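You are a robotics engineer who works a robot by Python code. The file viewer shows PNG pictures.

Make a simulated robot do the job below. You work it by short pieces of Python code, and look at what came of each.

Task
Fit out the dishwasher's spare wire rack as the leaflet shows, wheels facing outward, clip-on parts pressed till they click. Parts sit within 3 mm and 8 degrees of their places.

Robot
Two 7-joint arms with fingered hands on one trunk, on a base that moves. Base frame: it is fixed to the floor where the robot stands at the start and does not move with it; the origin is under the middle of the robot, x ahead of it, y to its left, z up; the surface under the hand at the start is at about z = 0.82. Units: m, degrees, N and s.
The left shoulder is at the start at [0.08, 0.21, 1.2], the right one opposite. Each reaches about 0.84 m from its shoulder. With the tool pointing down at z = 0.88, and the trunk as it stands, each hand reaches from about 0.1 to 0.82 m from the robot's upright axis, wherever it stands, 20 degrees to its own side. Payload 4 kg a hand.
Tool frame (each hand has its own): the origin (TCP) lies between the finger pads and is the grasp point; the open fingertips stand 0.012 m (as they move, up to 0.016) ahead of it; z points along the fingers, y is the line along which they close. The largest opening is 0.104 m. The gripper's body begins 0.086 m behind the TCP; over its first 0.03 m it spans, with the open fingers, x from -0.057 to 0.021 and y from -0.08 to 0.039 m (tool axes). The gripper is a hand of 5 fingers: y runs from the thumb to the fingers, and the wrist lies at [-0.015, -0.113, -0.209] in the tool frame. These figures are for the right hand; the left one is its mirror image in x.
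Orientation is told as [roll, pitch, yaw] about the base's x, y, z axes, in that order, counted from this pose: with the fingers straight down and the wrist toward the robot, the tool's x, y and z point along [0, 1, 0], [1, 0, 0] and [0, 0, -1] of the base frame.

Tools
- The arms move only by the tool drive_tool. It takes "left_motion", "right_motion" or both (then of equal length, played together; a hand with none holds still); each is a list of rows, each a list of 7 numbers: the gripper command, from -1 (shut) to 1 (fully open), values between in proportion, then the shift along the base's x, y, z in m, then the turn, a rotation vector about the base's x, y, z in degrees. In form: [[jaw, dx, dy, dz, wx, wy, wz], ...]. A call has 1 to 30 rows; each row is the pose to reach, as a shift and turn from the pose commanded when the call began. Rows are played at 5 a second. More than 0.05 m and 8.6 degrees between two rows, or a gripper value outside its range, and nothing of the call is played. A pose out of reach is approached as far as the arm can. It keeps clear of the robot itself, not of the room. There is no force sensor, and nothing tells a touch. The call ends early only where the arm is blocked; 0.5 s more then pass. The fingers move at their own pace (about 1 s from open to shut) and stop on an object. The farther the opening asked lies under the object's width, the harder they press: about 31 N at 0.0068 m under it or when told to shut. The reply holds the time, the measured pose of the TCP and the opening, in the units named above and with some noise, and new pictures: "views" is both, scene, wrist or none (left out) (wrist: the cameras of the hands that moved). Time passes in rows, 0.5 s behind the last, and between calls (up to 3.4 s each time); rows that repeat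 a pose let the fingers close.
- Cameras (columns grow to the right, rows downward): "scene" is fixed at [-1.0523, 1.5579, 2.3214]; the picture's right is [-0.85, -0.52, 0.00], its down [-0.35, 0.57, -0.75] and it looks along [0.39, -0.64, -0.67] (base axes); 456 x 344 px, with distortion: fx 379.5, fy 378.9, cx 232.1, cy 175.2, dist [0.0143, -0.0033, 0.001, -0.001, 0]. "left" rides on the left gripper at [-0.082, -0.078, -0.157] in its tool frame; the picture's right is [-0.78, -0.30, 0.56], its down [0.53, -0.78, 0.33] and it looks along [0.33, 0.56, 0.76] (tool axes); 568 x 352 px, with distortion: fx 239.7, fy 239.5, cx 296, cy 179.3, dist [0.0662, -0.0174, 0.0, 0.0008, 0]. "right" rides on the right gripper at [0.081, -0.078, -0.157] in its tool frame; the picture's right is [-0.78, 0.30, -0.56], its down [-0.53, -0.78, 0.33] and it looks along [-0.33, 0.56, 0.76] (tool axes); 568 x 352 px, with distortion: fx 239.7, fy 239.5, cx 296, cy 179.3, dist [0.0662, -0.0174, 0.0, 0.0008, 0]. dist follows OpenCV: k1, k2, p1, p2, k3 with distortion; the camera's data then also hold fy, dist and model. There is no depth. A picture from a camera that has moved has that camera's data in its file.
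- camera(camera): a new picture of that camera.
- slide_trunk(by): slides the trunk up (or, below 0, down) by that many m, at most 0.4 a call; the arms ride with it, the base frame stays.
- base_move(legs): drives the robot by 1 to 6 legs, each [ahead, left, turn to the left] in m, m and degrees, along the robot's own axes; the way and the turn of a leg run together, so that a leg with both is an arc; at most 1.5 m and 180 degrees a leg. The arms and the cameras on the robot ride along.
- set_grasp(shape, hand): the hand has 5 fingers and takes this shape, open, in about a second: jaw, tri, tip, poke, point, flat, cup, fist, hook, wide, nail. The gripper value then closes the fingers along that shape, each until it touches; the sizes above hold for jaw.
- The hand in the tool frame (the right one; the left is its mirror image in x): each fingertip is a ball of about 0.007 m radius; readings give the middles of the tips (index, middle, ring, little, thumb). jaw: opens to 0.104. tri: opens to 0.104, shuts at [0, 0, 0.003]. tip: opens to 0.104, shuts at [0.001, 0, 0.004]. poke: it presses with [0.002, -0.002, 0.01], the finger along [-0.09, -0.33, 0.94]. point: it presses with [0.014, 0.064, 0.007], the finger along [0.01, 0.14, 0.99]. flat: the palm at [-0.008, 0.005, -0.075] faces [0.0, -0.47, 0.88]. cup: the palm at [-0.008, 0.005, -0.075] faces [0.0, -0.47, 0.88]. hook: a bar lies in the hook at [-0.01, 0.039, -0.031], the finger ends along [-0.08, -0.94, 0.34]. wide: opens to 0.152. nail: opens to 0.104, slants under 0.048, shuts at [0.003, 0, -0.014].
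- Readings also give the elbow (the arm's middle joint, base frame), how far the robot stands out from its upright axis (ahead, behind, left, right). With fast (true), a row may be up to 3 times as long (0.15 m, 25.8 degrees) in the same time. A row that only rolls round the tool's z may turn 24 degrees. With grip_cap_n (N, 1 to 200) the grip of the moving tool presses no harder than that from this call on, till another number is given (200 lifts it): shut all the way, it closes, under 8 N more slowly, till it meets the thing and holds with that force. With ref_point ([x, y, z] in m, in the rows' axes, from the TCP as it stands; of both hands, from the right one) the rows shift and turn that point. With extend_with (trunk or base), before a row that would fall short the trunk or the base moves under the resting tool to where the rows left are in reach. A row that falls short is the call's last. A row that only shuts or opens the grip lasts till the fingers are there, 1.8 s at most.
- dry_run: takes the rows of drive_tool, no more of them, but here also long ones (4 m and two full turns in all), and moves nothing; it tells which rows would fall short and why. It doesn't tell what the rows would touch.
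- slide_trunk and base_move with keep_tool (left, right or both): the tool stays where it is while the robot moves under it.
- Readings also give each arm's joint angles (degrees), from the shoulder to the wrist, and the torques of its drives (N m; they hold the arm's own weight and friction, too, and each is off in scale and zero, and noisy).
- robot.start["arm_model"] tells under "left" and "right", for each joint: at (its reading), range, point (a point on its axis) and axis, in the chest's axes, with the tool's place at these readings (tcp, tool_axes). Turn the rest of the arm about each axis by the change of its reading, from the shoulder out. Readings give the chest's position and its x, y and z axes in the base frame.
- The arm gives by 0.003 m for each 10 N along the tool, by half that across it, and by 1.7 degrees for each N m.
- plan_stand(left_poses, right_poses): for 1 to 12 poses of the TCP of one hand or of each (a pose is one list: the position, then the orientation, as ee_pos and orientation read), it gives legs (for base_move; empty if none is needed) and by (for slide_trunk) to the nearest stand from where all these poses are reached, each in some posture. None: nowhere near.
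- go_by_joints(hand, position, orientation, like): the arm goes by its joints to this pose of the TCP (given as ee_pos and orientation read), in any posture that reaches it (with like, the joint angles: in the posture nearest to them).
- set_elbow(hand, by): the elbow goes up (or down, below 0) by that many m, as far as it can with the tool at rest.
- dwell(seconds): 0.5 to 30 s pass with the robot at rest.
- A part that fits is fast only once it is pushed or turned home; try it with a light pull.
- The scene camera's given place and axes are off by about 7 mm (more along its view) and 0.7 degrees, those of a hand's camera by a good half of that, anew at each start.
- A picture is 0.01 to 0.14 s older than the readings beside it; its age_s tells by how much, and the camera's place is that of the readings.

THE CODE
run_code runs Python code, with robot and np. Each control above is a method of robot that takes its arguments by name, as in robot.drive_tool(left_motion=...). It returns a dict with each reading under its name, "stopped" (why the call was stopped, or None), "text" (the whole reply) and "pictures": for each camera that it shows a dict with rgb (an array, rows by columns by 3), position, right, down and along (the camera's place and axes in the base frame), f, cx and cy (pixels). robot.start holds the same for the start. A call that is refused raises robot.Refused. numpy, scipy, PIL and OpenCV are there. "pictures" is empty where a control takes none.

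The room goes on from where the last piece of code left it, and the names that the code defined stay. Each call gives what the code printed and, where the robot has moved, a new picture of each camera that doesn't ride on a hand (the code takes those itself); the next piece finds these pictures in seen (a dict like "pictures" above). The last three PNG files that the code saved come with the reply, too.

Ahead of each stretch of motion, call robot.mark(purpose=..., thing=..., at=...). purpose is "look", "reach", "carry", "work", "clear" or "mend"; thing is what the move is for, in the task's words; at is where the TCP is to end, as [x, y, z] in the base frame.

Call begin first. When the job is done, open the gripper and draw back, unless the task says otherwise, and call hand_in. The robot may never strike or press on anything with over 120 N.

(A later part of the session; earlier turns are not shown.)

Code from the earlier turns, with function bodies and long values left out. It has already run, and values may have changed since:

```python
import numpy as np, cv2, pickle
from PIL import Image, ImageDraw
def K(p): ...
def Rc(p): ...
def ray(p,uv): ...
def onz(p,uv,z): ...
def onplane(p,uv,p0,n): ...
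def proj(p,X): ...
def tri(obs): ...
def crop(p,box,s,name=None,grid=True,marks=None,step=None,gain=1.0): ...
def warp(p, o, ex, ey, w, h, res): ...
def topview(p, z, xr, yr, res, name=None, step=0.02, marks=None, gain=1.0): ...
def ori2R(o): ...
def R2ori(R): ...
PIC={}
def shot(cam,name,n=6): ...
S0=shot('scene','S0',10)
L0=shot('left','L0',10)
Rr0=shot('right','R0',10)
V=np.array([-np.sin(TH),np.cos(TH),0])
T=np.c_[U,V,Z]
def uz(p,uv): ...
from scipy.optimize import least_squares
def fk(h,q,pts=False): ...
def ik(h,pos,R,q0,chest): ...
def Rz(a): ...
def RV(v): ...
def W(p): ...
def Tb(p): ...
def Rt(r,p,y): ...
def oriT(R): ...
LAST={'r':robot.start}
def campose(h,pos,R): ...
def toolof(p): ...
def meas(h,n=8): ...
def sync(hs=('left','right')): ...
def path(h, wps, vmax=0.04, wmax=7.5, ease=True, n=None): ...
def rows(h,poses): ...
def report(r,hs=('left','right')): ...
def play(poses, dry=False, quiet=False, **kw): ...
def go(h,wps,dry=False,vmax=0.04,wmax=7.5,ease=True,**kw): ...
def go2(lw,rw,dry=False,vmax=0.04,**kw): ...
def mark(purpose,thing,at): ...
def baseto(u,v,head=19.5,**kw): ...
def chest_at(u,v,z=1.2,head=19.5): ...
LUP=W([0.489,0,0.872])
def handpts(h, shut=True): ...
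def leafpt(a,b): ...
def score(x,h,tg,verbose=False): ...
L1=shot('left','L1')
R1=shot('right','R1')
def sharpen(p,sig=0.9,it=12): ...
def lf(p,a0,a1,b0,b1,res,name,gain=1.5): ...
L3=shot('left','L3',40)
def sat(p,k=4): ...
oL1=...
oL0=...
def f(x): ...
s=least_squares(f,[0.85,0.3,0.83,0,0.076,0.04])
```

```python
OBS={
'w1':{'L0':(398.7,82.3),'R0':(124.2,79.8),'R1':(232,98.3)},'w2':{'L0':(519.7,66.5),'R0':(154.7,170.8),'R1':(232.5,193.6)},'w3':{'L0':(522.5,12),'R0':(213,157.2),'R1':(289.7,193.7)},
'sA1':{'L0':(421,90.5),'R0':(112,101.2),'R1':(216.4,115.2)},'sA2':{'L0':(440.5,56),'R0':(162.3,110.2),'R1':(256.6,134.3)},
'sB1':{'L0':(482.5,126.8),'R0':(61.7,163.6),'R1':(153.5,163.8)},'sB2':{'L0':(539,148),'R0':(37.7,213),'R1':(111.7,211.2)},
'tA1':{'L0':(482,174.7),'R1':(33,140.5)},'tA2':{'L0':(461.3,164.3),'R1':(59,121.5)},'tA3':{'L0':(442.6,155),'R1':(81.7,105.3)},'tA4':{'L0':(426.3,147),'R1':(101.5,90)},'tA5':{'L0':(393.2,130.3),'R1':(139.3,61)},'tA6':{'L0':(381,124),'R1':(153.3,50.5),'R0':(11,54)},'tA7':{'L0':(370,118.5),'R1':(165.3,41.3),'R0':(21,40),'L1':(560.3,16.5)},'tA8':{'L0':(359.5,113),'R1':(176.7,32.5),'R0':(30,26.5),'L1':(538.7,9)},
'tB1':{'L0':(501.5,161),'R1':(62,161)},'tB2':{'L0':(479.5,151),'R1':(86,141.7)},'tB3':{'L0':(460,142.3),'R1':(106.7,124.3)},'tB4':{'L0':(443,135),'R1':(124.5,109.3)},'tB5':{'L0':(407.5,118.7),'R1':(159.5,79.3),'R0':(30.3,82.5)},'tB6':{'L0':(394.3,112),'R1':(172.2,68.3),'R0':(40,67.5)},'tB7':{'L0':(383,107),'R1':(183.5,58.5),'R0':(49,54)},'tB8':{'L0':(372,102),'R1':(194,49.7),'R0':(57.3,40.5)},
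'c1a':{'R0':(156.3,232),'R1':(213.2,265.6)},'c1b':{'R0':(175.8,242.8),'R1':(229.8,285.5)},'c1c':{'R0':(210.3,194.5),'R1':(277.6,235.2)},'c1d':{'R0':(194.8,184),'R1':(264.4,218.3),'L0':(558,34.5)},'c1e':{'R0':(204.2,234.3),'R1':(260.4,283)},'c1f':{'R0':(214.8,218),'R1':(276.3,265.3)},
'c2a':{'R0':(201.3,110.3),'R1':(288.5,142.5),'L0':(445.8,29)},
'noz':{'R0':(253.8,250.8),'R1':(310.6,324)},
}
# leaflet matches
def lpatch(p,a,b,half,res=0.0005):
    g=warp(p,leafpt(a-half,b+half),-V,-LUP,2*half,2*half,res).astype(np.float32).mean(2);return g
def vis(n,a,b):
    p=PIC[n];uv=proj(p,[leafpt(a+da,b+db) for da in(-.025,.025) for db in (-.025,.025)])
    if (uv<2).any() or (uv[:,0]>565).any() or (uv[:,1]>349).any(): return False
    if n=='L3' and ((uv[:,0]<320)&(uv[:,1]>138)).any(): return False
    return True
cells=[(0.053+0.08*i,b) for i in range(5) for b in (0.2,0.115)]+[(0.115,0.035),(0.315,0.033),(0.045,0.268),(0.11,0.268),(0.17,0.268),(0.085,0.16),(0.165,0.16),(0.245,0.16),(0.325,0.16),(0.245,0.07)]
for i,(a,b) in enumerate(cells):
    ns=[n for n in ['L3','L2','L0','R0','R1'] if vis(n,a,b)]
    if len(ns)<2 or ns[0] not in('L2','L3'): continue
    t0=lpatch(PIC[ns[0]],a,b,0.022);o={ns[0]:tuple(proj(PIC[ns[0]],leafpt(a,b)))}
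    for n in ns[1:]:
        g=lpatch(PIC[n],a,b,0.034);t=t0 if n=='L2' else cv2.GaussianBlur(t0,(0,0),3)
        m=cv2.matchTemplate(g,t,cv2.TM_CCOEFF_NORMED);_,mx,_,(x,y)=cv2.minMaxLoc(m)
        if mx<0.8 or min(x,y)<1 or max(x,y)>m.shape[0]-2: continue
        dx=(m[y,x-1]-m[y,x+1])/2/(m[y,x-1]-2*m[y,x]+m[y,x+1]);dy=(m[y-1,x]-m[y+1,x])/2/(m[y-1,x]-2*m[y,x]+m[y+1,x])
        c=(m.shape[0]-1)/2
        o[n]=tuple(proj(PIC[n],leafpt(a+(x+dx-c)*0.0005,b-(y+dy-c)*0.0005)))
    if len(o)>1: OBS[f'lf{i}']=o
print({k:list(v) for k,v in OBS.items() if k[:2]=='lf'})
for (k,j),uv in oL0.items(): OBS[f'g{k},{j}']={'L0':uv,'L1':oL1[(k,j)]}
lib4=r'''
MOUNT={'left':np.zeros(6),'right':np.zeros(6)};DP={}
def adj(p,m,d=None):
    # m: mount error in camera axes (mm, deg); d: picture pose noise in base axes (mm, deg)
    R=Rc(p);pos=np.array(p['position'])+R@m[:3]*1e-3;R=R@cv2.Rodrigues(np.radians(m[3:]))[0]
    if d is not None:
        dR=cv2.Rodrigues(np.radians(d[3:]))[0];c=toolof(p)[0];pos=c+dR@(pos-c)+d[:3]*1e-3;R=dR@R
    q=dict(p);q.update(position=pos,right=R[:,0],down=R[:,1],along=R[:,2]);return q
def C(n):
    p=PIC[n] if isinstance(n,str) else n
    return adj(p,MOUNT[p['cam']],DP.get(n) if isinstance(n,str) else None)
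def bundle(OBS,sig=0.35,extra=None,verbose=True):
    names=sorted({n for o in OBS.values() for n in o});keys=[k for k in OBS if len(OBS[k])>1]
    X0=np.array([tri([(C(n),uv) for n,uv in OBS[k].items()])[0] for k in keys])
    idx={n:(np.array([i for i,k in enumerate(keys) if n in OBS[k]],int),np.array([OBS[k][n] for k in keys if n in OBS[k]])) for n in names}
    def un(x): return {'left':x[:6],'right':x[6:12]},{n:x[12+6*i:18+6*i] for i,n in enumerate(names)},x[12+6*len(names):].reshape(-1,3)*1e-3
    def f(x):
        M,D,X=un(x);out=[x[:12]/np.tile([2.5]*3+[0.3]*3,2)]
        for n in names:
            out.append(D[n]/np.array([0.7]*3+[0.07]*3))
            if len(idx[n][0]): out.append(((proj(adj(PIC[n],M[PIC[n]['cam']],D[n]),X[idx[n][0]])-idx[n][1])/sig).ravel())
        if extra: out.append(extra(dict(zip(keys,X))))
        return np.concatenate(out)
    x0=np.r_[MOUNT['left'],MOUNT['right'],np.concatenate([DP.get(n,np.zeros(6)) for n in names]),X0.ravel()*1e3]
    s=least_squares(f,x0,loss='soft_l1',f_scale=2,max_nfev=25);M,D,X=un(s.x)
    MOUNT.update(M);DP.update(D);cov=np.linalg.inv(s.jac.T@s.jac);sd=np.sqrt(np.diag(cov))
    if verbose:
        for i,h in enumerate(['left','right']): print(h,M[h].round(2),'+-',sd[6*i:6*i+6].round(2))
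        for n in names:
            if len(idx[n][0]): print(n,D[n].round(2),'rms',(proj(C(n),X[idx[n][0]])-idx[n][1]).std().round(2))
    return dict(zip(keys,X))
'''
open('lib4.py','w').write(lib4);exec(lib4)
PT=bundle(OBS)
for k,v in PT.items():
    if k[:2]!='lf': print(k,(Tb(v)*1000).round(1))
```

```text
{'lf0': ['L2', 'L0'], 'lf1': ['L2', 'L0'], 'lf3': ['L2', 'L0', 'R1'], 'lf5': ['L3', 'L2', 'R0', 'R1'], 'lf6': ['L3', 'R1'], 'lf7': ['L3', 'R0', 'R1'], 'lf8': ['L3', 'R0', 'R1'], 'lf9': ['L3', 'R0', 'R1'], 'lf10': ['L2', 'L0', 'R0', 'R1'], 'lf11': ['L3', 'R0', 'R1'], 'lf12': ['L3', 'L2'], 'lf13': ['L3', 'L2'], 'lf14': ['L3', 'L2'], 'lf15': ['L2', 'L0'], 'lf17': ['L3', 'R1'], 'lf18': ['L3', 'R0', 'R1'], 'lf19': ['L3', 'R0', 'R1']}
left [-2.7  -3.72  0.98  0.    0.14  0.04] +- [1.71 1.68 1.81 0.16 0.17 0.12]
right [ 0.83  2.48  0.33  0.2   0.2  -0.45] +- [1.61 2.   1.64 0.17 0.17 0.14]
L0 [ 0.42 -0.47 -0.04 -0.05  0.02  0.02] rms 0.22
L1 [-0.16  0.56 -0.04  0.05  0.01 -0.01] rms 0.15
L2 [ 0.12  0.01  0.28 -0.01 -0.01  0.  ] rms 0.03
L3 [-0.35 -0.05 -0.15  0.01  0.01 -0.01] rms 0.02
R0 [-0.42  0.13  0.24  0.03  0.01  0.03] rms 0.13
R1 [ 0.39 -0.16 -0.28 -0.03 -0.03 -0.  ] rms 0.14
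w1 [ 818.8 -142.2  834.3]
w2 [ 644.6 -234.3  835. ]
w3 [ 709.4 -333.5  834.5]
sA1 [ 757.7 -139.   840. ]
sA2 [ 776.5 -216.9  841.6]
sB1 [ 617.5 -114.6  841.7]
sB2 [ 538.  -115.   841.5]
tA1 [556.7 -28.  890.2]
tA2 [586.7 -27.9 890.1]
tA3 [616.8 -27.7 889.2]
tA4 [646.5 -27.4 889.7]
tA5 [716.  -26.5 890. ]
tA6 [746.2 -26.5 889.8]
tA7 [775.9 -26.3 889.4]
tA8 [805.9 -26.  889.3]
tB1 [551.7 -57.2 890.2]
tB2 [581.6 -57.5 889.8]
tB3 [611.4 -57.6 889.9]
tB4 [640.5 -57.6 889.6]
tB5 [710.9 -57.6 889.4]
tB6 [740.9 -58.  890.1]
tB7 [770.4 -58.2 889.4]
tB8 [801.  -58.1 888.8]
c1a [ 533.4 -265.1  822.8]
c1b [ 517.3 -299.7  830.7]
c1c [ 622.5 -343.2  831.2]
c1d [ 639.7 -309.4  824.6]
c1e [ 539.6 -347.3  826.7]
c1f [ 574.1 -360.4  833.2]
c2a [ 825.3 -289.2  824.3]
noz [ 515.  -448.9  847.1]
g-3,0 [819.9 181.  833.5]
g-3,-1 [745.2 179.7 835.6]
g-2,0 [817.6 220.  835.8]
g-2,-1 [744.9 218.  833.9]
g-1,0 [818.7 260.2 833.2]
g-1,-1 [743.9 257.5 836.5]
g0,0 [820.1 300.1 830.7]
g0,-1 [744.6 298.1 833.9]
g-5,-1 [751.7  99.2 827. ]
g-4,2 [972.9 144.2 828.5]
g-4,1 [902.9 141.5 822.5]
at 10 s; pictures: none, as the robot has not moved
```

```python
lib5=r'''
from scipy.ndimage import map_coordinates
RK=dict(u=0.819,v=0.298,z=0.82,yaw=1.1,pa=0.075,pb=0.04,z1=0.015,z2=0.012,A=0.175,B=0.22,H=0.113,A2=0.175,B2=0.22,H2=0.061,Av=0.171,Bv=0.216,at=-0.132,hT=0.095,hS=0.068)
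def rk(P,K_=None):
    K_=K_ or RK
    return (np.array(P,float)@Rz(K_['yaw']).T+np.array([K_['u'],K_['v'],K_['z']]))@T.T
def rkinv(X,K_=None):
    K_=K_ or RK
    return (np.array(X)@T-np.array([K_['u'],K_['v'],K_['z']]))@Rz(K_['yaw'])
def racksegs(k):
    S=[]
    for i in range(-5,6):
        b=i*k['pb'];S.append([(-0.16,b,k['z1']),(0.16,b,k['z1'])])
        for s in(-1,1): S.append([(s*k['Av'],b,0.028),(s*k['Av'],b,k['H']-0.008)])
    for j in range(-2,3):
        a=j*k['pa'];S.append([(a,-0.205,k['z2']),(a,0.205,k['z2'])])
        for s in(-1,1): S.append([(a,s*k['Bv'],0.025),(a,s*k['Bv'],k['H']-0.008)])
    for A,B,H in[(k['A'],k['B'],k['H']),(k['A2'],k['B2'],k['H2'])]:
        for s in(-1,1): S+=[[(s*A,-0.205,H),(s*A,0.205,H)],[(-0.16,s*B,H),(0.16,s*B,H)]]
    for n,i in enumerate([4,3,2,1,-1,-2,-3,-4]): S.append([(k['at'],i*k['pb'],0.02),(k['at'],i*k['pb'],(k['hT'] if n%2 else k['hS'])-0.003)])
    return np.array(S)
_S=racksegs(RK);_I=np.concatenate([[i]*int(np.linalg.norm(s[1]-s[0])/0.005) for i,s in enumerate(_S)]);_t=np.concatenate([(np.arange(int(np.linalg.norm(s[1]-s[0])/0.005))+.5)/int(np.linalg.norm(s[1]-s[0])/0.005) for s in _S])
def rackpts(k,dt=0):
    S=racksegs(k);return rk(S[_I,0]+(S[_I,1]-S[_I,0])*(_t+dt)[:,None],k)
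def handmask(p):
    m=np.zeros((352,568),np.uint8)
    poly=np.array([(0,255),(45,252),(150,172),(205,135),(245,138),(300,160),(322,205),(345,300),(350,340),(300,340),(200,300),(185,352),(0,352)])
    if p['cam']=='right': poly=np.c_[592-poly[:,0],poly[:,1]];poly[poly[:,0]>568,0]=568
    if p['cam']!='scene': cv2.fillPoly(m,[poly.astype(np.int32)],1)
    return m
def ridges(p,k,srch=3.0,mask=None):
    X=rackpts(k);uv=proj(p,X);d=proj(p,rackpts(k,1e-3))-uv;d/=np.linalg.norm(d,axis=1)[:,None]+1e-12;n=np.c_[-d[:,1],d[:,0]]
    h,w=p['rgb'].shape[:2];ok=(uv[:,0]>8)&(uv[:,0]<w-9)&(uv[:,1]>8)&(uv[:,1]<h-9)
    m=handmask(p) if mask is None else mask
    ok[ok]&=m[uv[ok,1].astype(int),uv[ok,0].astype(int)]==0
    from scipy.spatial import cKDTree
    dep=np.linalg.norm(X-p['position'],axis=1);wpx=0.004*p['f']/dep
    dense=np.concatenate([proj(p,rackpts(k,dt)) for dt in(-0.004,0,0.004)]);ids=np.tile(_I,3);tr=cKDTree(dense)
    g=p['rgb'][...,2].astype(np.float32);out=[];ts=np.arange(-14,14.01,0.25)
    for i in np.where(ok)[0]:
        if (ids[tr.query_ball_point(uv[i],wpx[i]*1.2+2.5)]!=_I[i]).any(): continue
        pr=np.mean([map_coordinates(g,(uv[i]+d[i]*s+ts[:,None]*n[i]).T[::-1],order=1,mode='nearest') for s in(-1,0,1)],0)
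        sg=max(1.0,wpx[i]*0.4)/0.25;from scipy.ndimage import gaussian_filter1d
        r=-gaussian_filter1d(pr,sg,order=2)*sg*sg;r[np.abs(ts)>srch]=-99;j=r.argmax()
        if r[j]<6 or r[j-1]<-50 or r[j+1]<-50: continue
        o=ts[j]+0.25*(r[j-1]-r[j+1])/2/(r[j-1]-2*r[j]+r[j+1])
        out.append((i,*(uv[i]+n[i]*o),*n[i]))
    return np.array(out).reshape(-1,5)
def fitrack(pics,keys,its=(4,3,2),k=None,masks=None,prior=None):
    k=dict(k or RK)
    for sr in its:
        R_=[ridges(p,k,sr,None if masks is None else masks[i]) for i,p in enumerate(pics)];x0=np.array([k[a] for a in keys]);sc=np.array([1 if a=='yaw' else 1e-3 for a in keys])
        def f(x):
            kk=dict(k);kk.update(zip(keys,x0+x*sc));X=rackpts(kk)
            return np.concatenate([((proj(p,X[r[:,0].astype(int)])-r[:,1:3])*r[:,3:5]).sum(1) for p,r in zip(pics,R_) if len(r)]+[x*0.02])
        s=least_squares(f,np.zeros(len(keys)),loss='cauchy',f_scale=0.5);k.update(zip(keys,map(float,x0+s.x*sc)))
    print('n',[len(r) for r in R_],'med',np.median(np.abs(s.fun)).round(3),{a:round(k[a],4) for a in keys})
    return k
def draw(p,box,s,segs,name=None,gain=1.2,grid=False,col=(255,0,0),pts=None):
    im=crop(p,box,s,None,grid,gain=gain);d=ImageDraw.Draw(im)
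    for sg in segs:
        sg=np.array(sg);P=np.concatenate([np.linspace(sg[i],sg[i+1],8) for i in range(len(sg)-1)]);uv=proj(p,P);uv=uv[uv[:,0]>-5000]
        if len(uv)>1: d.line([tuple((q-box[:2]+0.5)*s) for q in uv],fill=col)
    if pts is not None:
        for q in proj(p,np.array(pts).reshape(-1,3)):
            x,y=(q-box[:2]+0.5)*s;d.line([x-4,y,x+4,y],fill=(0,255,255));d.line([x,y-4,x,y+4],fill=(0,255,255))
    if name: im.save(name)
    return im
'''
open('lib5.py','w').write(lib5);exec(lib5)
def f(x):
    u,v,z,yaw=x;out=[]
    for p,o in [(C('L1'),oL1),(C('L0'),oL0)]:
        for (k,j),uv in o.items(): out+=list(proj(p,W(np.array([u,v,z])+Rz(yaw)@np.array([j*.075,k*.04,0])))-uv)
    return np.array(out)
s=least_squares(f,[0.85,0.3,0.83,0]);print(s.x.round(4),np.abs(s.fun).max(),s.fun.std())
RK.update(u=s.x[0],v=s.x[1],yaw=s.x[3],z=s.x[2]-0.0135)
for n,a,b in [('top FR',(553,111),(372,184)),('top BR',(378,3.5),(271,110)),('mid FR',(545,139),(381,193)),('tine7',(429.3,160),(330,216.3)),('tine5',(376.5,191.5),(305.5,246)),('pocket corner',(408,233),(332.5,270))]:
    X,e=tri([(C('L1'),a),(C('L0'),b)]);print(n,rkinv(X).round(4),e)
draw(C('L1'),(200,0,568,310),3.8,rk(racksegs(RK)),'a.png')
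```

```text
[0.8228 0.3007 0.8272 0.989 ] 1.056174361563322 0.35896925254432716
top FR [-0.1724 -0.2174  0.1177] [[-0.3, -0.3], [0.2, 0.2]]
top BR [ 0.1756 -0.2172  0.1188] [[-0.4, -0.3], [0.3, 0.1]]
mid FR [-0.1723 -0.2174  0.0662] [[-0.0, -0.0], [0.0, 0.0]]
tine7 [-0.1268 -0.1199  0.071 ] [[-0.0, -0.0], [0.0, 0.0]]
tine5 [-0.1269 -0.0401  0.0697] [[0.0, 0.1], [-0.0, -0.0]]
pocket corner [-0.191  -0.0439  0.0444] [[-0.0, -0.0], [0.0, 0.0]]
at 10 s; pictures: a.png
```

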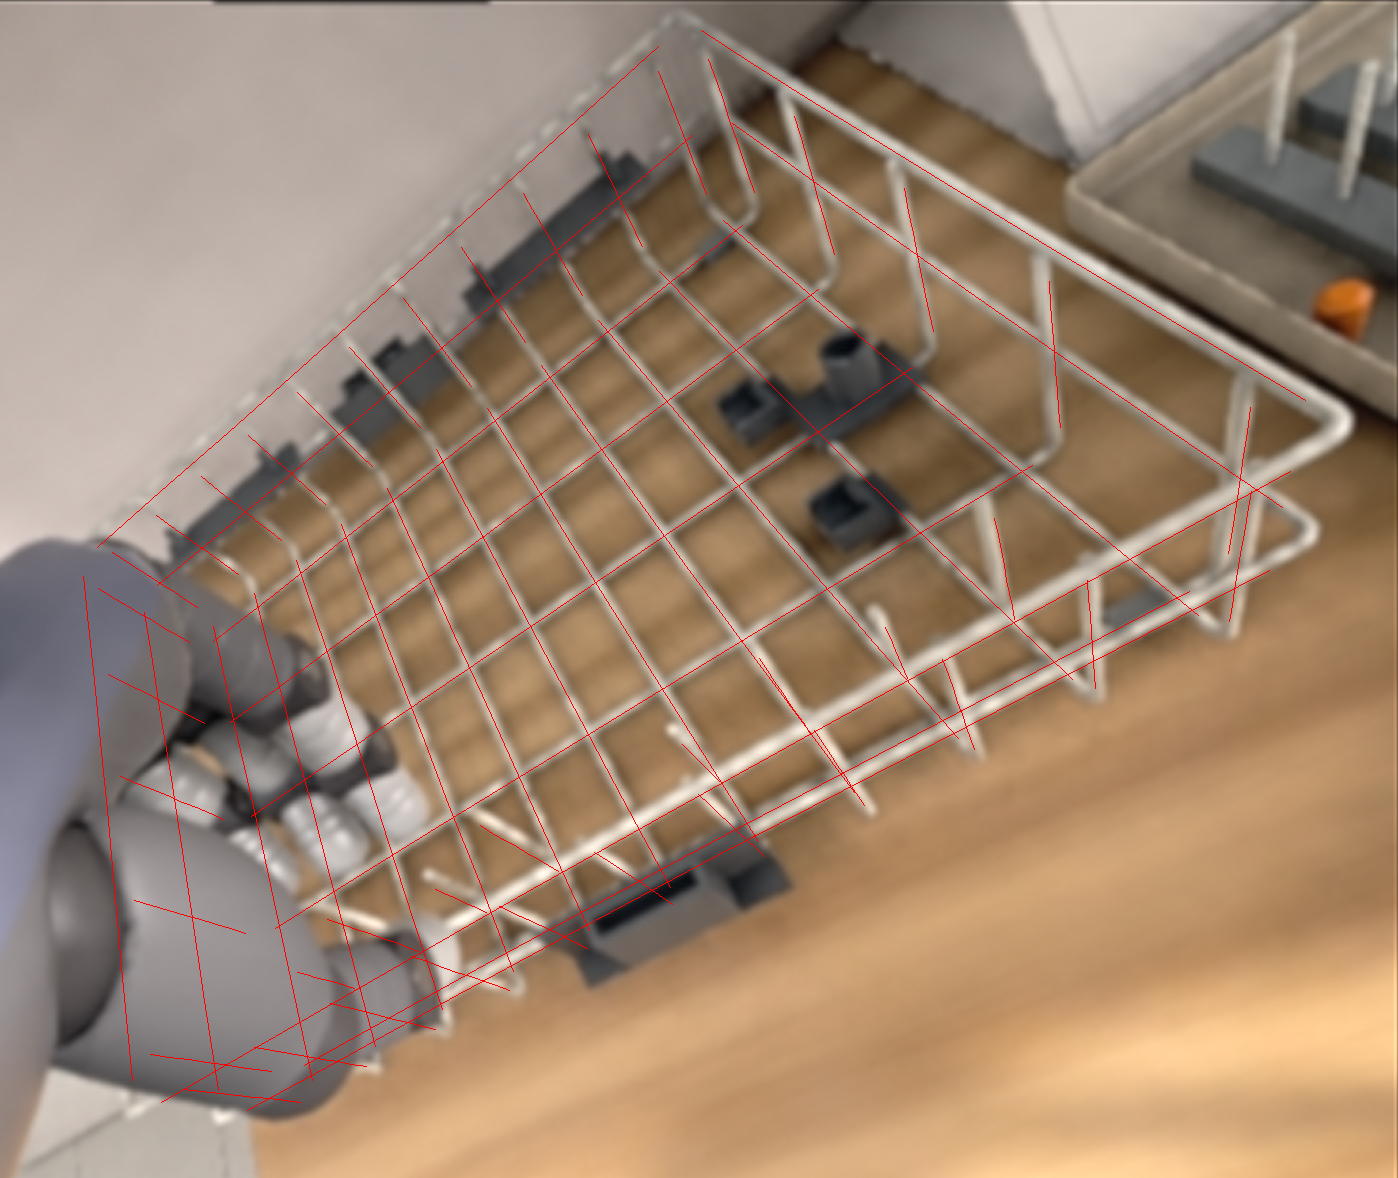

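```python
RK.update(z=0.82,z1=0.009,z2=0.005,H=0.111,H2=0.06,at=-0.127,hT=0.094,hS=0.064,Av=0.170,Bv=0.215)
pics=[C(n) for n in ['L1','L0','R1','L2','L3']]
RK=fitrack(pics,['u','v','yaw','pa','z1','z2','A','B','H','A2','B2','H2','Av','Bv','at'],its=(4,3,2,2))
print({k:round(v,4) for k,v in RK.items()})
draw(C('L1'),(200,0,568,310),3.8,rk(racksegs(RK)),'a.png')
draw(C('L2'),(0,150,280,352),4,rk(racksegs(RK)),'b.png',grid=True)
# walls
print('wall/table L1',[Tb(onz(C('L1'),uv,0.82)).round(3) for uv in [(419,11),(400,25),(310,105)]])
print('R0 corner',[Tb(onz(C('R0'),uv,0.82)).round(3) for uv in [(281,78),(277,110),(272,170),(264,274),(150,272),(20,268)]])
crop(sharpen(Rr0,0.8,6),(220,120,360,352),5,'c.png',gain=1.2)
```

```text
n [609, 103, 18, 28, 6] med 0.108 {'u': 0.8231, 'v': 0.3004, 'yaw': 1.1263, 'pa': 0.075, 'z1': 0.0091, 'z2': 0.0071, 'A': 0.1757, 'B': 0.2181, 'H': 0.113, 'A2': 0.178, 'B2': 0.2183, 'H2': 0.0596, 'Av': 0.1733, 'Bv': 0.215, 'at': -0.128}
{'u': 0.8231, 'v': 0.3004, 'z': 0.82, 'yaw': 1.1263, 'pa': 0.075, 'pb': 0.04, 'z1': 0.0091, 'z2': 0.0071, 'A': 0.1757, 'B': 0.2181, 'H': 0.113, 'A2': 0.178, 'B2': 0.2183, 'H2': 0.0596, 'Av': 0.1733, 'Bv': 0.215, 'at': -0.128, 'hT': 0.094, 'hS': 0.064}
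wall/table L1 [array([1.059e+00, 1.000e-03, 8.200e-01]), array([1.064, 0.042, 0.82 ]), array([1.045, 0.301, 0.82 ])]
R0 corner [array([ 1.067, -0.499,  0.82 ]), array([ 0.934, -0.493,  0.82 ]), array([ 0.731, -0.491,  0.82 ]), array([ 0.473, -0.491,  0.82 ]), array([ 0.467, -0.273,  0.82 ]), array([ 0.466, -0.119,  0.82 ])]
at 10 s; pictures: a.png, b.png, c.png
```

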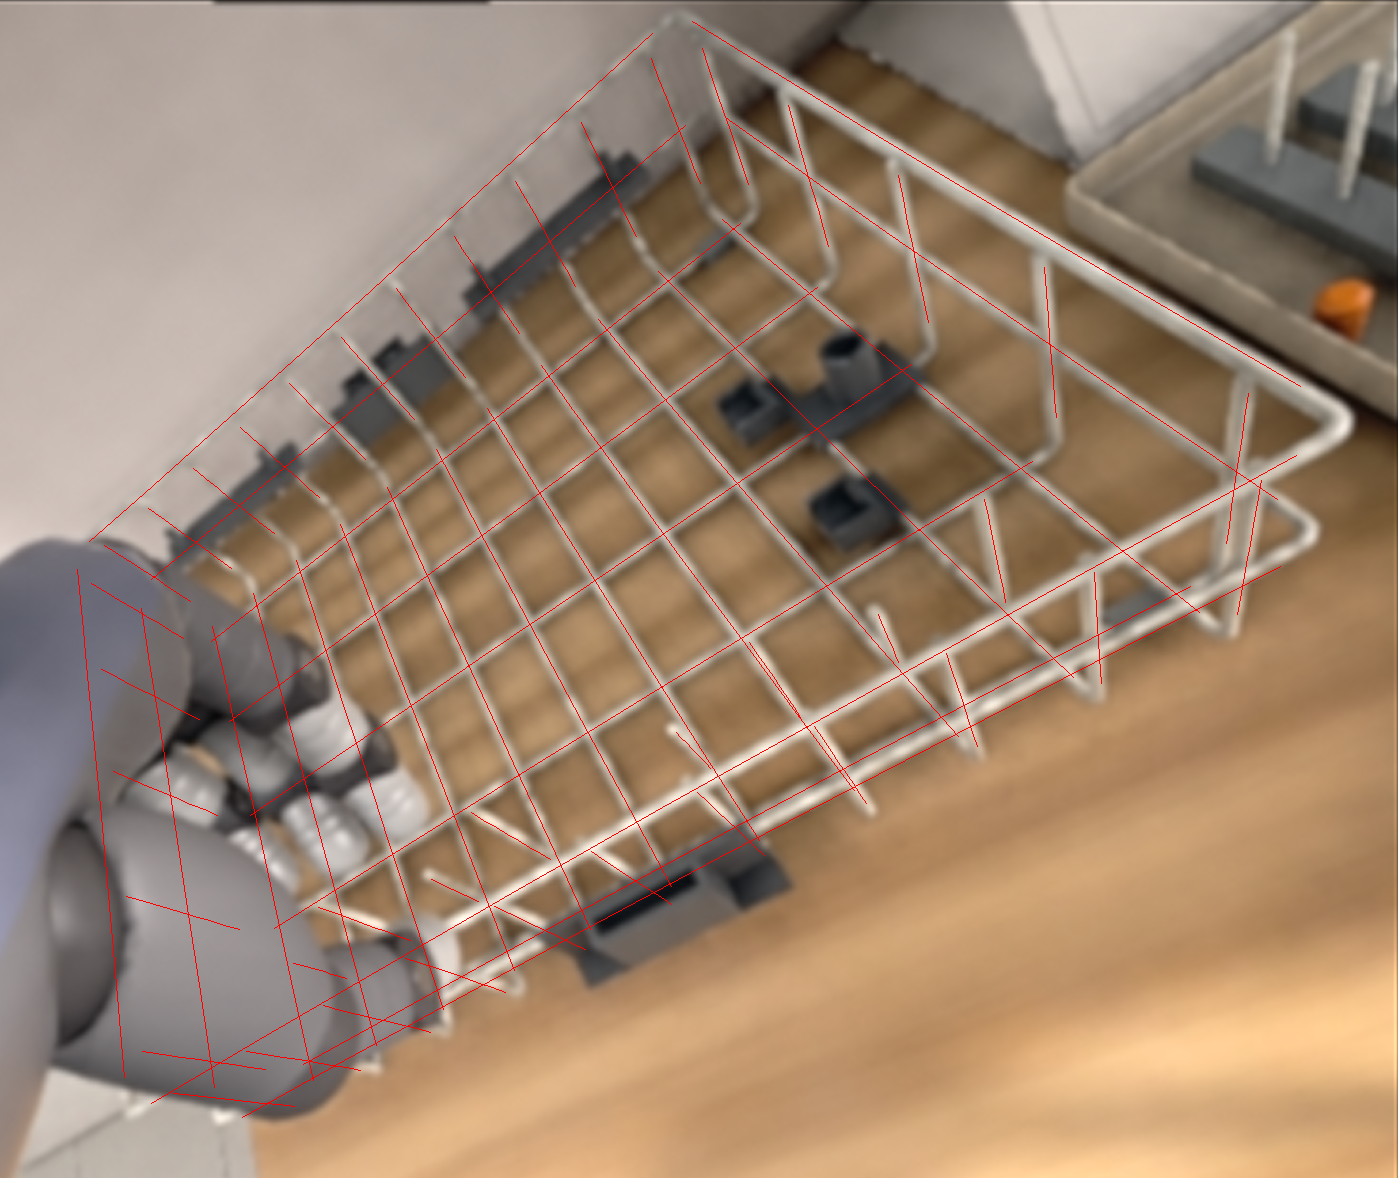

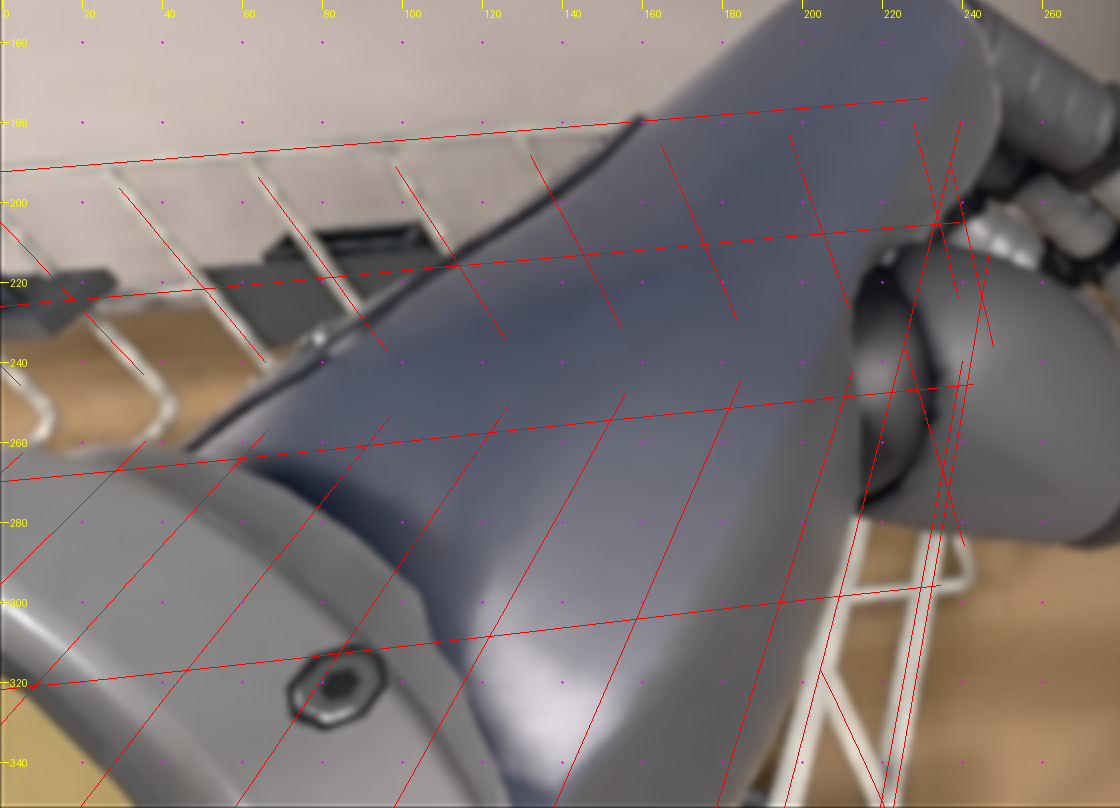

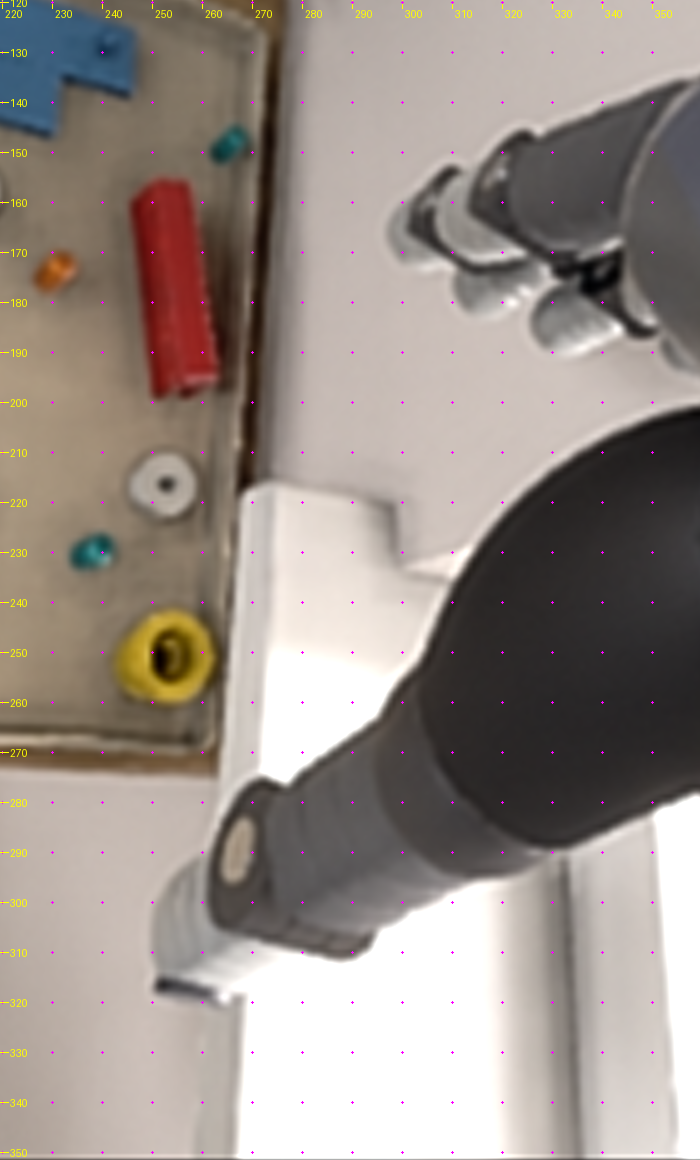

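```python
def sym(p,uvL,uvR,b0=0):
    def f(x): return np.r_[proj(p,rk([x[0],b0+x[1],x[2]]))-uvL,proj(p,rk([x[0],b0-x[1],x[2]]))-uvR]
    s=least_squares(f,[-0.18,0.02,0.06]);return s.x.round(4),s.fun.round(1)
p=C('L1')
print('open out',sym(p,(356.8,246),(382.8,231.5)));print('open in',sym(p,(354.5,242.7),(380.2,227.5)))
print('box out',sym(p,(356.5,249),(385.5,232.5)));print('box bottom',sym(p,(365,254.5),(394.5,239)));print('base',sym(p,(354.3,259),(408,233)));print('backplate top',sym(p,(341,245),(394,215.5)))
print('rear box top',sym(p,(289.3,101),(303.5,88.5)))
print('pins R',sym(p,(325,69.5),(357.5,40),-0.12), 'pins sym',sym(p,(268.5,118),(325,69.5)),sym(p,(244.5,139.5),(357.5,40)))
print('sill',[ (Tb(tri([(C('R0'),a),(S0,b)])[0]).round(3),tri([(C('R0'),a),(S0,b)])[1]) for a,b in [((274,216),(155,88)),((268,218),(155.5,91.5))]])
print('sill R0R1',[ (Tb(tri([(C('R0'),a),(C('R1'),b)])[0]).round(3),tri([(C('R0'),a),(C('R1'),b)])[1]) for a,b in [((274,216),(354,288.5)),((268,218),(340,289))]])
crop(sharpen(L1,0.8,8),(335,205,415,265),16,'a.png',gain=1.6)
crop(sharpen(R1,0.8,8),(205,210,285,295),14,'b.png',gain=1.3)
crop(sharpen(L0,0.8,8),(435,0,555,85),11,'c.png',gain=1.7)
```

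```text
open out (array([-0.1867,  0.0202,  0.0718]), array([-0.2, -0.3,  0.2,  0.3]))
open in (array([-0.182 ,  0.0203,  0.0748]), array([-0.3, -0.6,  0.3,  0.5]))
box out (array([-0.1896,  0.0225,  0.0714]), array([-0.3, -0.5,  0.3,  0.5]))
box bottom (array([-0.1912,  0.0238,  0.0395]), array([-0.1, -0.2,  0.1,  0.2]))
base (array([-0.1896,  0.043 ,  0.0346]), array([ 0.3,  0.5, -0.2, -0.5]))
backplate top (array([-0.1729,  0.0426,  0.0666]), array([-0.2, -0.3,  0.1,  0.3]))
rear box top (array([0.1871, 0.0214, 0.0725]), array([-0. , -0.1,  0. ,  0.1]))
pins R (array([0.1573, 0.0389, 0.0934]), array([-0.2, -0.3,  0.2,  0.3])) pins sym (array([0.1724, 0.0814, 0.0832]), array([ 0.1,  0.2, -0.1, -0.2])) (array([0.1668, 0.1607, 0.087 ]), array([-0.4, -0.4,  0.3,  0.3]))
sill [(array([ 0.547, -0.404,  1.008]), [[-0.0, -0.0], [0.0, 0.0]]), (array([ 0.551, -0.41 ,  0.977]), [[0.1, 0.4], [-0.1, 0.0]])]
sill R0R1 [(array([ 0.57 , -0.444,  0.935]), [[0.0, -0.1], [-0.0, 0.1]]), (array([ 0.573, -0.449,  0.901]), [[-0.1, 0.8], [0.3, -1.1]])]
at 10 s; pictures: a.png, b.png, c.png
```

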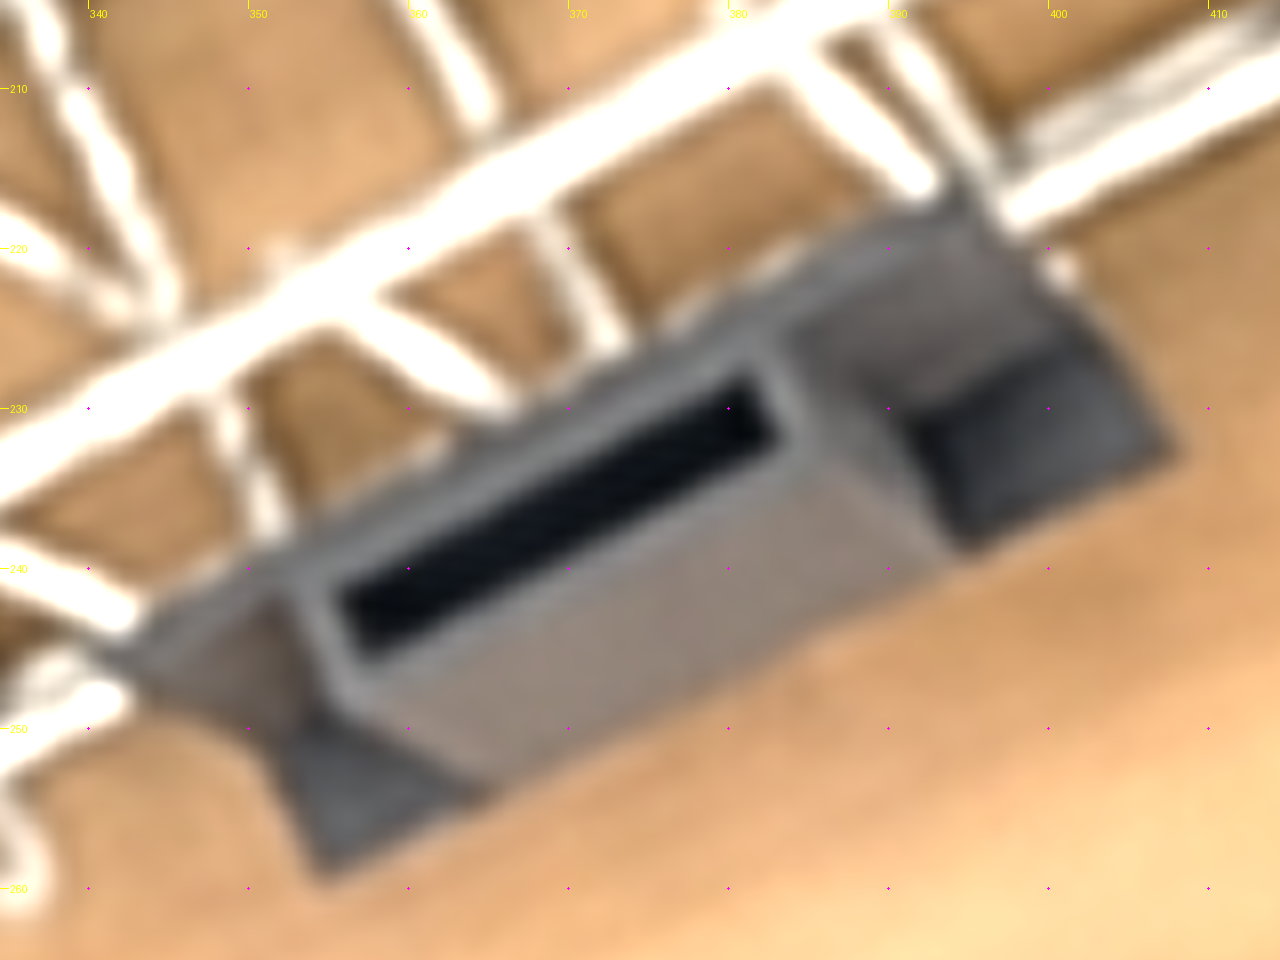

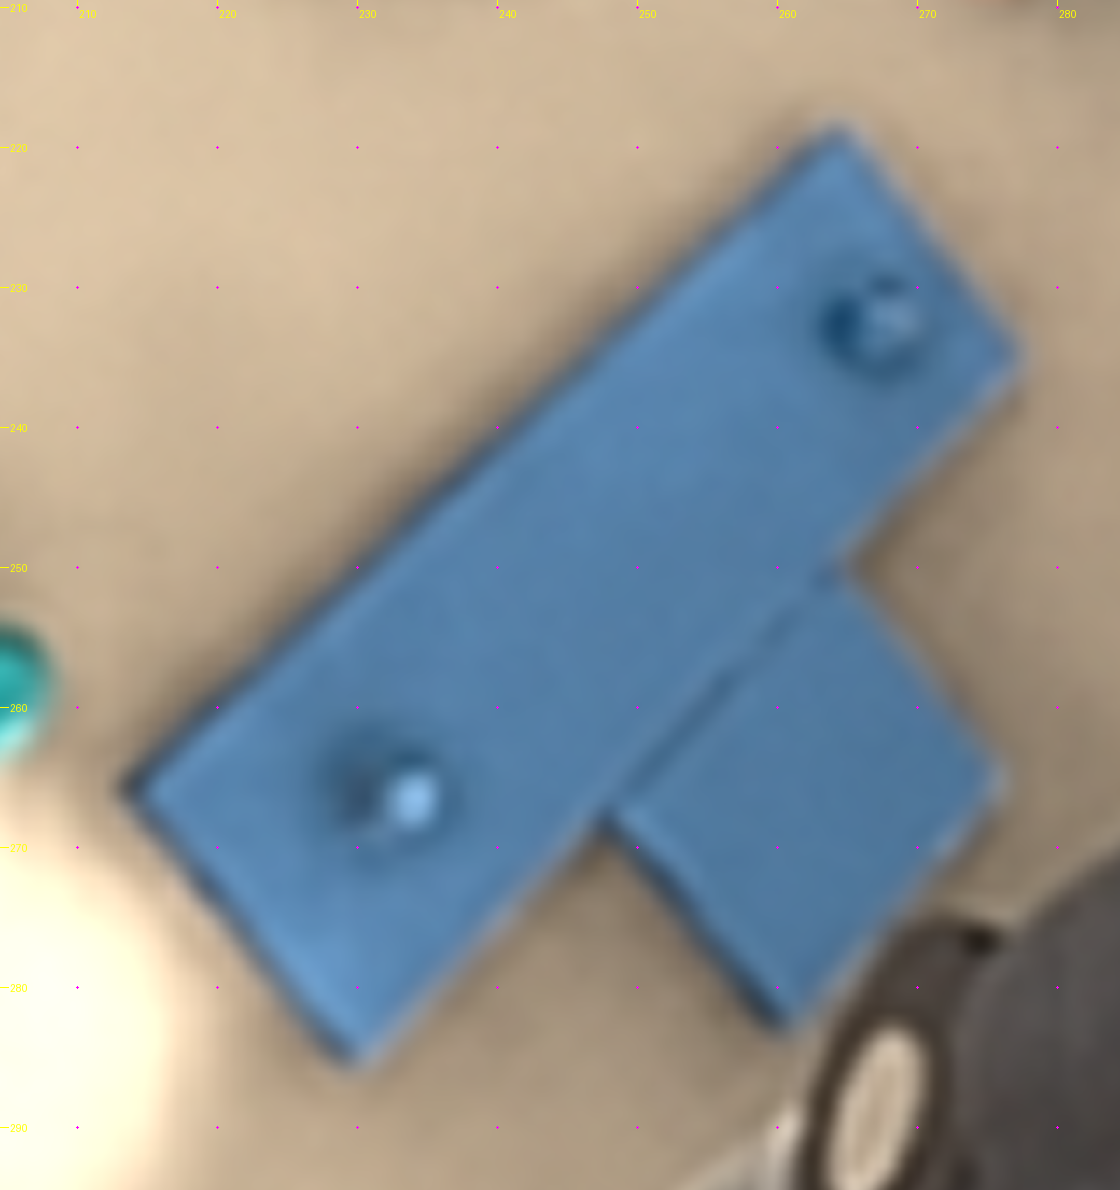

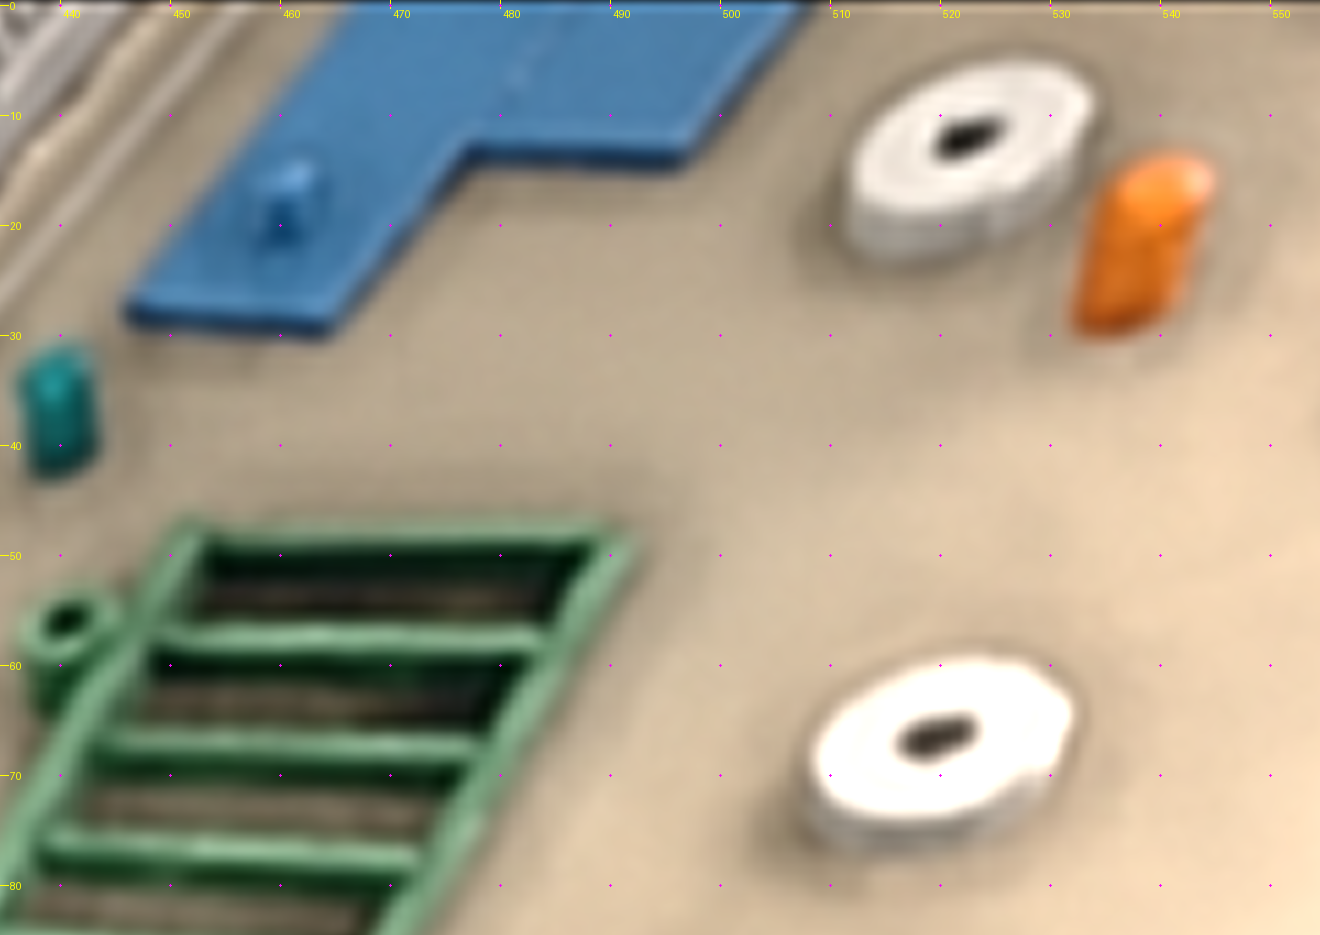

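```python
lib6=r'''
def box(x0,x1,y0,y1,z0,z1): return np.array([(x,y,z) for x in(x0,x1) for y in(y0,y1) for z in(z0,z1)])
def cyl(x,y,r,z0,z1,r1=None,n=24):
    a=np.arange(n)*2*np.pi/n;r1=r if r1 is None else r1
    return np.r_[np.c_[x+r*np.cos(a),y+r*np.sin(a),np.full(n,z0)],np.c_[x+r1*np.cos(a),y+r1*np.sin(a),np.full(n,z1)]]
def chroma(a):
    a=np.asarray(a,float);return a/(a.sum(-1,keepdims=True)+12)
ISC={'blue':lambda c:(c[...,2]-c[...,0])>0.11,'orange':lambda c:(c[...,0]-c[...,2]>0.36)&(c[...,0]>0.52),'teal':lambda c:(c[...,1]-c[...,0]>0.12),'green':lambda c:(c[...,1]-np.maximum(c[...,0],c[...,2])>0.05),'red':lambda c:c[...,0]-c[...,1]>0.3,'yellow':lambda c:(c[...,1]-c[...,2]>0.2)&(c[...,0]-c[...,1]<0.16),'any':None}
def silpts(p,solids,step=1.5):
    H=[];out=[]
    for S in solids:
        uv=proj(p,S).astype(np.float32);ix=cv2.convexHull(uv,returnPoints=False,clockwise=False).ravel();H.append((uv,ix))
    for si,(uv,ix) in enumerate(H):
        c=uv[ix].mean(0);acc=0
        for a,b in zip(ix,np.roll(ix,-1)):
            e=uv[b]-uv[a];L=np.linalg.norm(e)
            if L<1e-3 or L>2000: continue
            n=np.array([e[1],-e[0]])/L;n=n if n@(uv[a]-c)>0 else -n
            while acc<L:
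                t=acc/L;acc+=step;q=uv[a]+e*t
                if any(cv2.pointPolygonTest(u2[i2],(float(q[0]+n[0]*1.5),float(q[1]+n[1]*1.5)),True)>-1.0 for sj,(u2,i2) in enumerate(H) if sj!=si): continue
                out.append((si,a,b,t,*q,*n))
            acc-=L
    return np.array(out)
def sedges(p,solids,col,srch=3.0,test=None,mincon=18):
    S=silpts(p,solids);img=p['rgb'].astype(np.float32);h,w=img.shape[:2];ts=np.arange(-srch-3,srch+3.01,0.25);out=[]
    if not len(S): return np.zeros((0,8))
    Q=S[:,None,4:6]+ts[None,:,None]*S[:,None,6:8];Pr=cv2.remap(img,Q[...,0].astype(np.float32),Q[...,1].astype(np.float32),cv2.INTER_LINEAR)
    k=8;f=ISC[col]
    for s,q,pr in zip(S,Q,Pr):
        if q.min()<1 or q[:,0].max()>w-2 or q[:,1].max()>h-2: continue
        if f is not None:
            m=f(chroma(pr));js=[j for j in range(k,len(ts)-k-1) if m[j] and not m[j+1]]
            if not js: continue
            j=min(js,key=lambda j:abs(ts[j]))
        else:
            g=np.linalg.norm(pr[4:]-pr[:-4],axis=1);g=np.r_[0,0,g,0,0];g[:k]=0;g[-k-1:]=0;j=int((g*np.exp(-(ts/(srch*1.5))**2)).argmax())
        for it in range(2):
            ci,co=pr[j-k],pr[j+k];d=ci-co
            if np.linalg.norm(d)<mincon: j=-1;break
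            al=(pr-co)@d/(d@d);c=[i for i in range(j-k,j+k) if al[i]>=0.5>al[i+1]]
            if not c: j=-1;break
            i=min(c,key=lambda i:abs(i-j));o=ts[i]+0.25*(al[i]-0.5)/(al[i]-al[i+1]);j=int(np.clip(i,k,len(ts)-k-1))
        if j<0 or abs(o)>srch: continue
        if test is not None and not test(p,s[4:6]+s[6:8]*o,ci,co): continue
        out.append((*s[:4],*(s[4:6]+s[6:8]*o),*s[6:8]))
    return np.array(out).reshape(-1,8)
def sres(p,solids,E):
    if not len(E): return np.zeros(0)
    off=np.r_[0,np.cumsum([len(s) for s in solids])];A=np.concatenate(solids);o=off[E[:,0].astype(int)]
    ua=proj(p,A[o+E[:,1].astype(int)]);ub=proj(p,A[o+E[:,2].astype(int)]);q=ua+(ub-ua)*E[:,3:4]
    return ((q-E[:,4:6])*E[:,6:8]).sum(1)
def sfit(pics,model,x0,sd,col,its=(4,3,2),test=None,verbose=True,bias=0.0):
    # model(x)-> list of solids (base frame), or list of such lists per picture if it returns a dict
    x0=np.array(x0,float);sd=np.array(sd,float);y=np.zeros(len(x0))
    def M(x):
        m=model(x);return [m[i] for i in range(len(pics))] if isinstance(m,dict) else [m]*len(pics)
    for sr in its:
        E=[sedges(p,m,col,sr,test) for p,m in zip(pics,M(x0+y*sd))]
        def f(y):
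            r=np.concatenate([sres(p,m,e)+bias for p,m,e in zip(pics,M(x0+y*sd),E)])
            c=0.5 if sr<=2 else 1.2
            return np.r_[np.sign(r)*c*np.sqrt(np.log1p((r/c)**2))/0.6,y]
        s=least_squares(f,y,diff_step=None,x_scale=1.0,max_nfev=30);y=s.x
    cov=np.linalg.inv(s.jac.T@s.jac);r=s.fun[:-len(y)]*0.6
    LAST['E']=E;LAST['sd']=np.sqrt(np.diag(cov))*sd
    if verbose: print('n',[len(e) for e in E],'med',np.median(np.abs(r)).round(2) if len(r) else None,'x',(x0+y*sd).round(2),'sd',LAST['sd'].round(2))
    return x0+y*sd
def sdraw(p,solids,s=None,name=None,pad=14,gain=1.3,segs=(),pts=None,box_=None,E=None,size=700):
    uv=proj(p,np.concatenate(solids));uv=uv[uv[:,0]>-5000]
    b=box_ or (int(max(0,uv[:,0].min()-pad)),int(max(0,uv[:,1].min()-pad)),int(min(568,uv[:,0].max()+pad)),int(min(352,uv[:,1].max()+pad)))
    s=s or size/max(b[2]-b[0],b[3]-b[1])
    im=draw(p,b,s,segs,None,gain,True,(0,255,0),pts);d=ImageDraw.Draw(im)
    for q in silpts(p,solids,6/s)[:,4:6]:
        x,y=(q-b[:2]+0.5)*s;d.ellipse([x-.7,y-.7,x+.7,y+.7],fill=(255,0,0))
    if name: im.save(name)
    return im
def hcat(ims,name):
    o=Image.new('RGB',(sum(i.width for i in ims),max(i.height for i in ims)));x=0
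    for i in ims: o.paste(i,(x,0));x+=i.width
    o.save(name)
def place(solids,pos,R): return [s@R.T+pos for s in solids]
CD=dict(L=115.,H=38.,th=4.,Wt=39.,Lt=34.,sl=42.,st=-2.,sr=3.,sh=12.)
def carrier(d=None,studs=True):
    # x along length, y toward top, z stud direction; origin plate centre, mid-plane
    d=d or CD;t=d['th']/2
    S=[box(-d['L']/2,d['L']/2,-d['H']/2,d['H']/2,-t,t),box(-d['Wt']/2,d['Wt']/2,-d['H']/2-d['Lt'],-d['H']/2,-t,t)]
    if studs: S+=[cyl(s*d['sl'],d['st'],d['sr'],t,t+d['sh']) for s in(-1,1)]
    return [s*1e-3 for s in S]
'''
open('lib6.py','w').write(lib6);exec(lib6)
ks=['L','H','th','Wt','Lt']
def m(x):
    d=dict(CD);d.update(zip(ks,x[7:]))
    return place(carrier(d,False),W(np.r_[x[0:2],x[6]]*1e-3),T@Rz(x[2]))+place(carrier(d,False),W(np.r_[x[3:5],x[6]]*1e-3),T@Rz(x[5]))
pics=[C('R0'),C('R1'),C('L0')]
x=sfit(pics,m,[578,-304,-22.6,807,-345,-90,826]+[CD[k] for k in ks],[10,10,5,10,10,5,3,5,5,2,5,5],'blue',its=(5,4,3,2,2))
S=m(x);CD.update(zip(ks,x[7:]));CAR=[(W(np.r_[x[0:2],x[6]]*1e-3),T@Rz(x[2])),(W(np.r_[x[3:5],x[6]]*1e-3),T@Rz(x[5]))]
hcat([sdraw(pics[1],S[:2]),sdraw(pics[0],S[2:])],'a.png')
for nm,c,ob in [('near',0,[('R1',(234,266.3)),('R0',(174,228.5))]),('far',0,[('R1',(268.3,232.2)),('R0',(200,194))]),('c2',1,[('R1',(296,151.3)),('R0',(209.5,116.5)),('L0',(461,16.3))])]:
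    X,e=tri([(C(n),uv) for n,uv in ob]);print(nm,((X-CAR[c][0])@CAR[c][1]*1e3).round(1),e)
```

```text
n [224, 204, 78] med 0.2 x [ 577.85 -304.16  -21.77  806.52 -346.19  -86.6   827.32  114.46   38.69
    5.77   37.92   35.18] sd [0.18 0.18 0.15 0.4  0.3  0.28 0.45 0.35 0.25 0.55 0.38 0.27]
near [-39.6  -0.2  13.1] [[-0.2, 0.4], [0.1, -0.3]]
far [42.6 -2.   9.2] [[0.0, -0.1], [-0.0, 0.1]]
c2 [-38.7   0.6  13. ] [[0.0, -0.1], [-0.1, 0.5], [-0.4, -0.3]]
at 10 s; pictures: a.png
```

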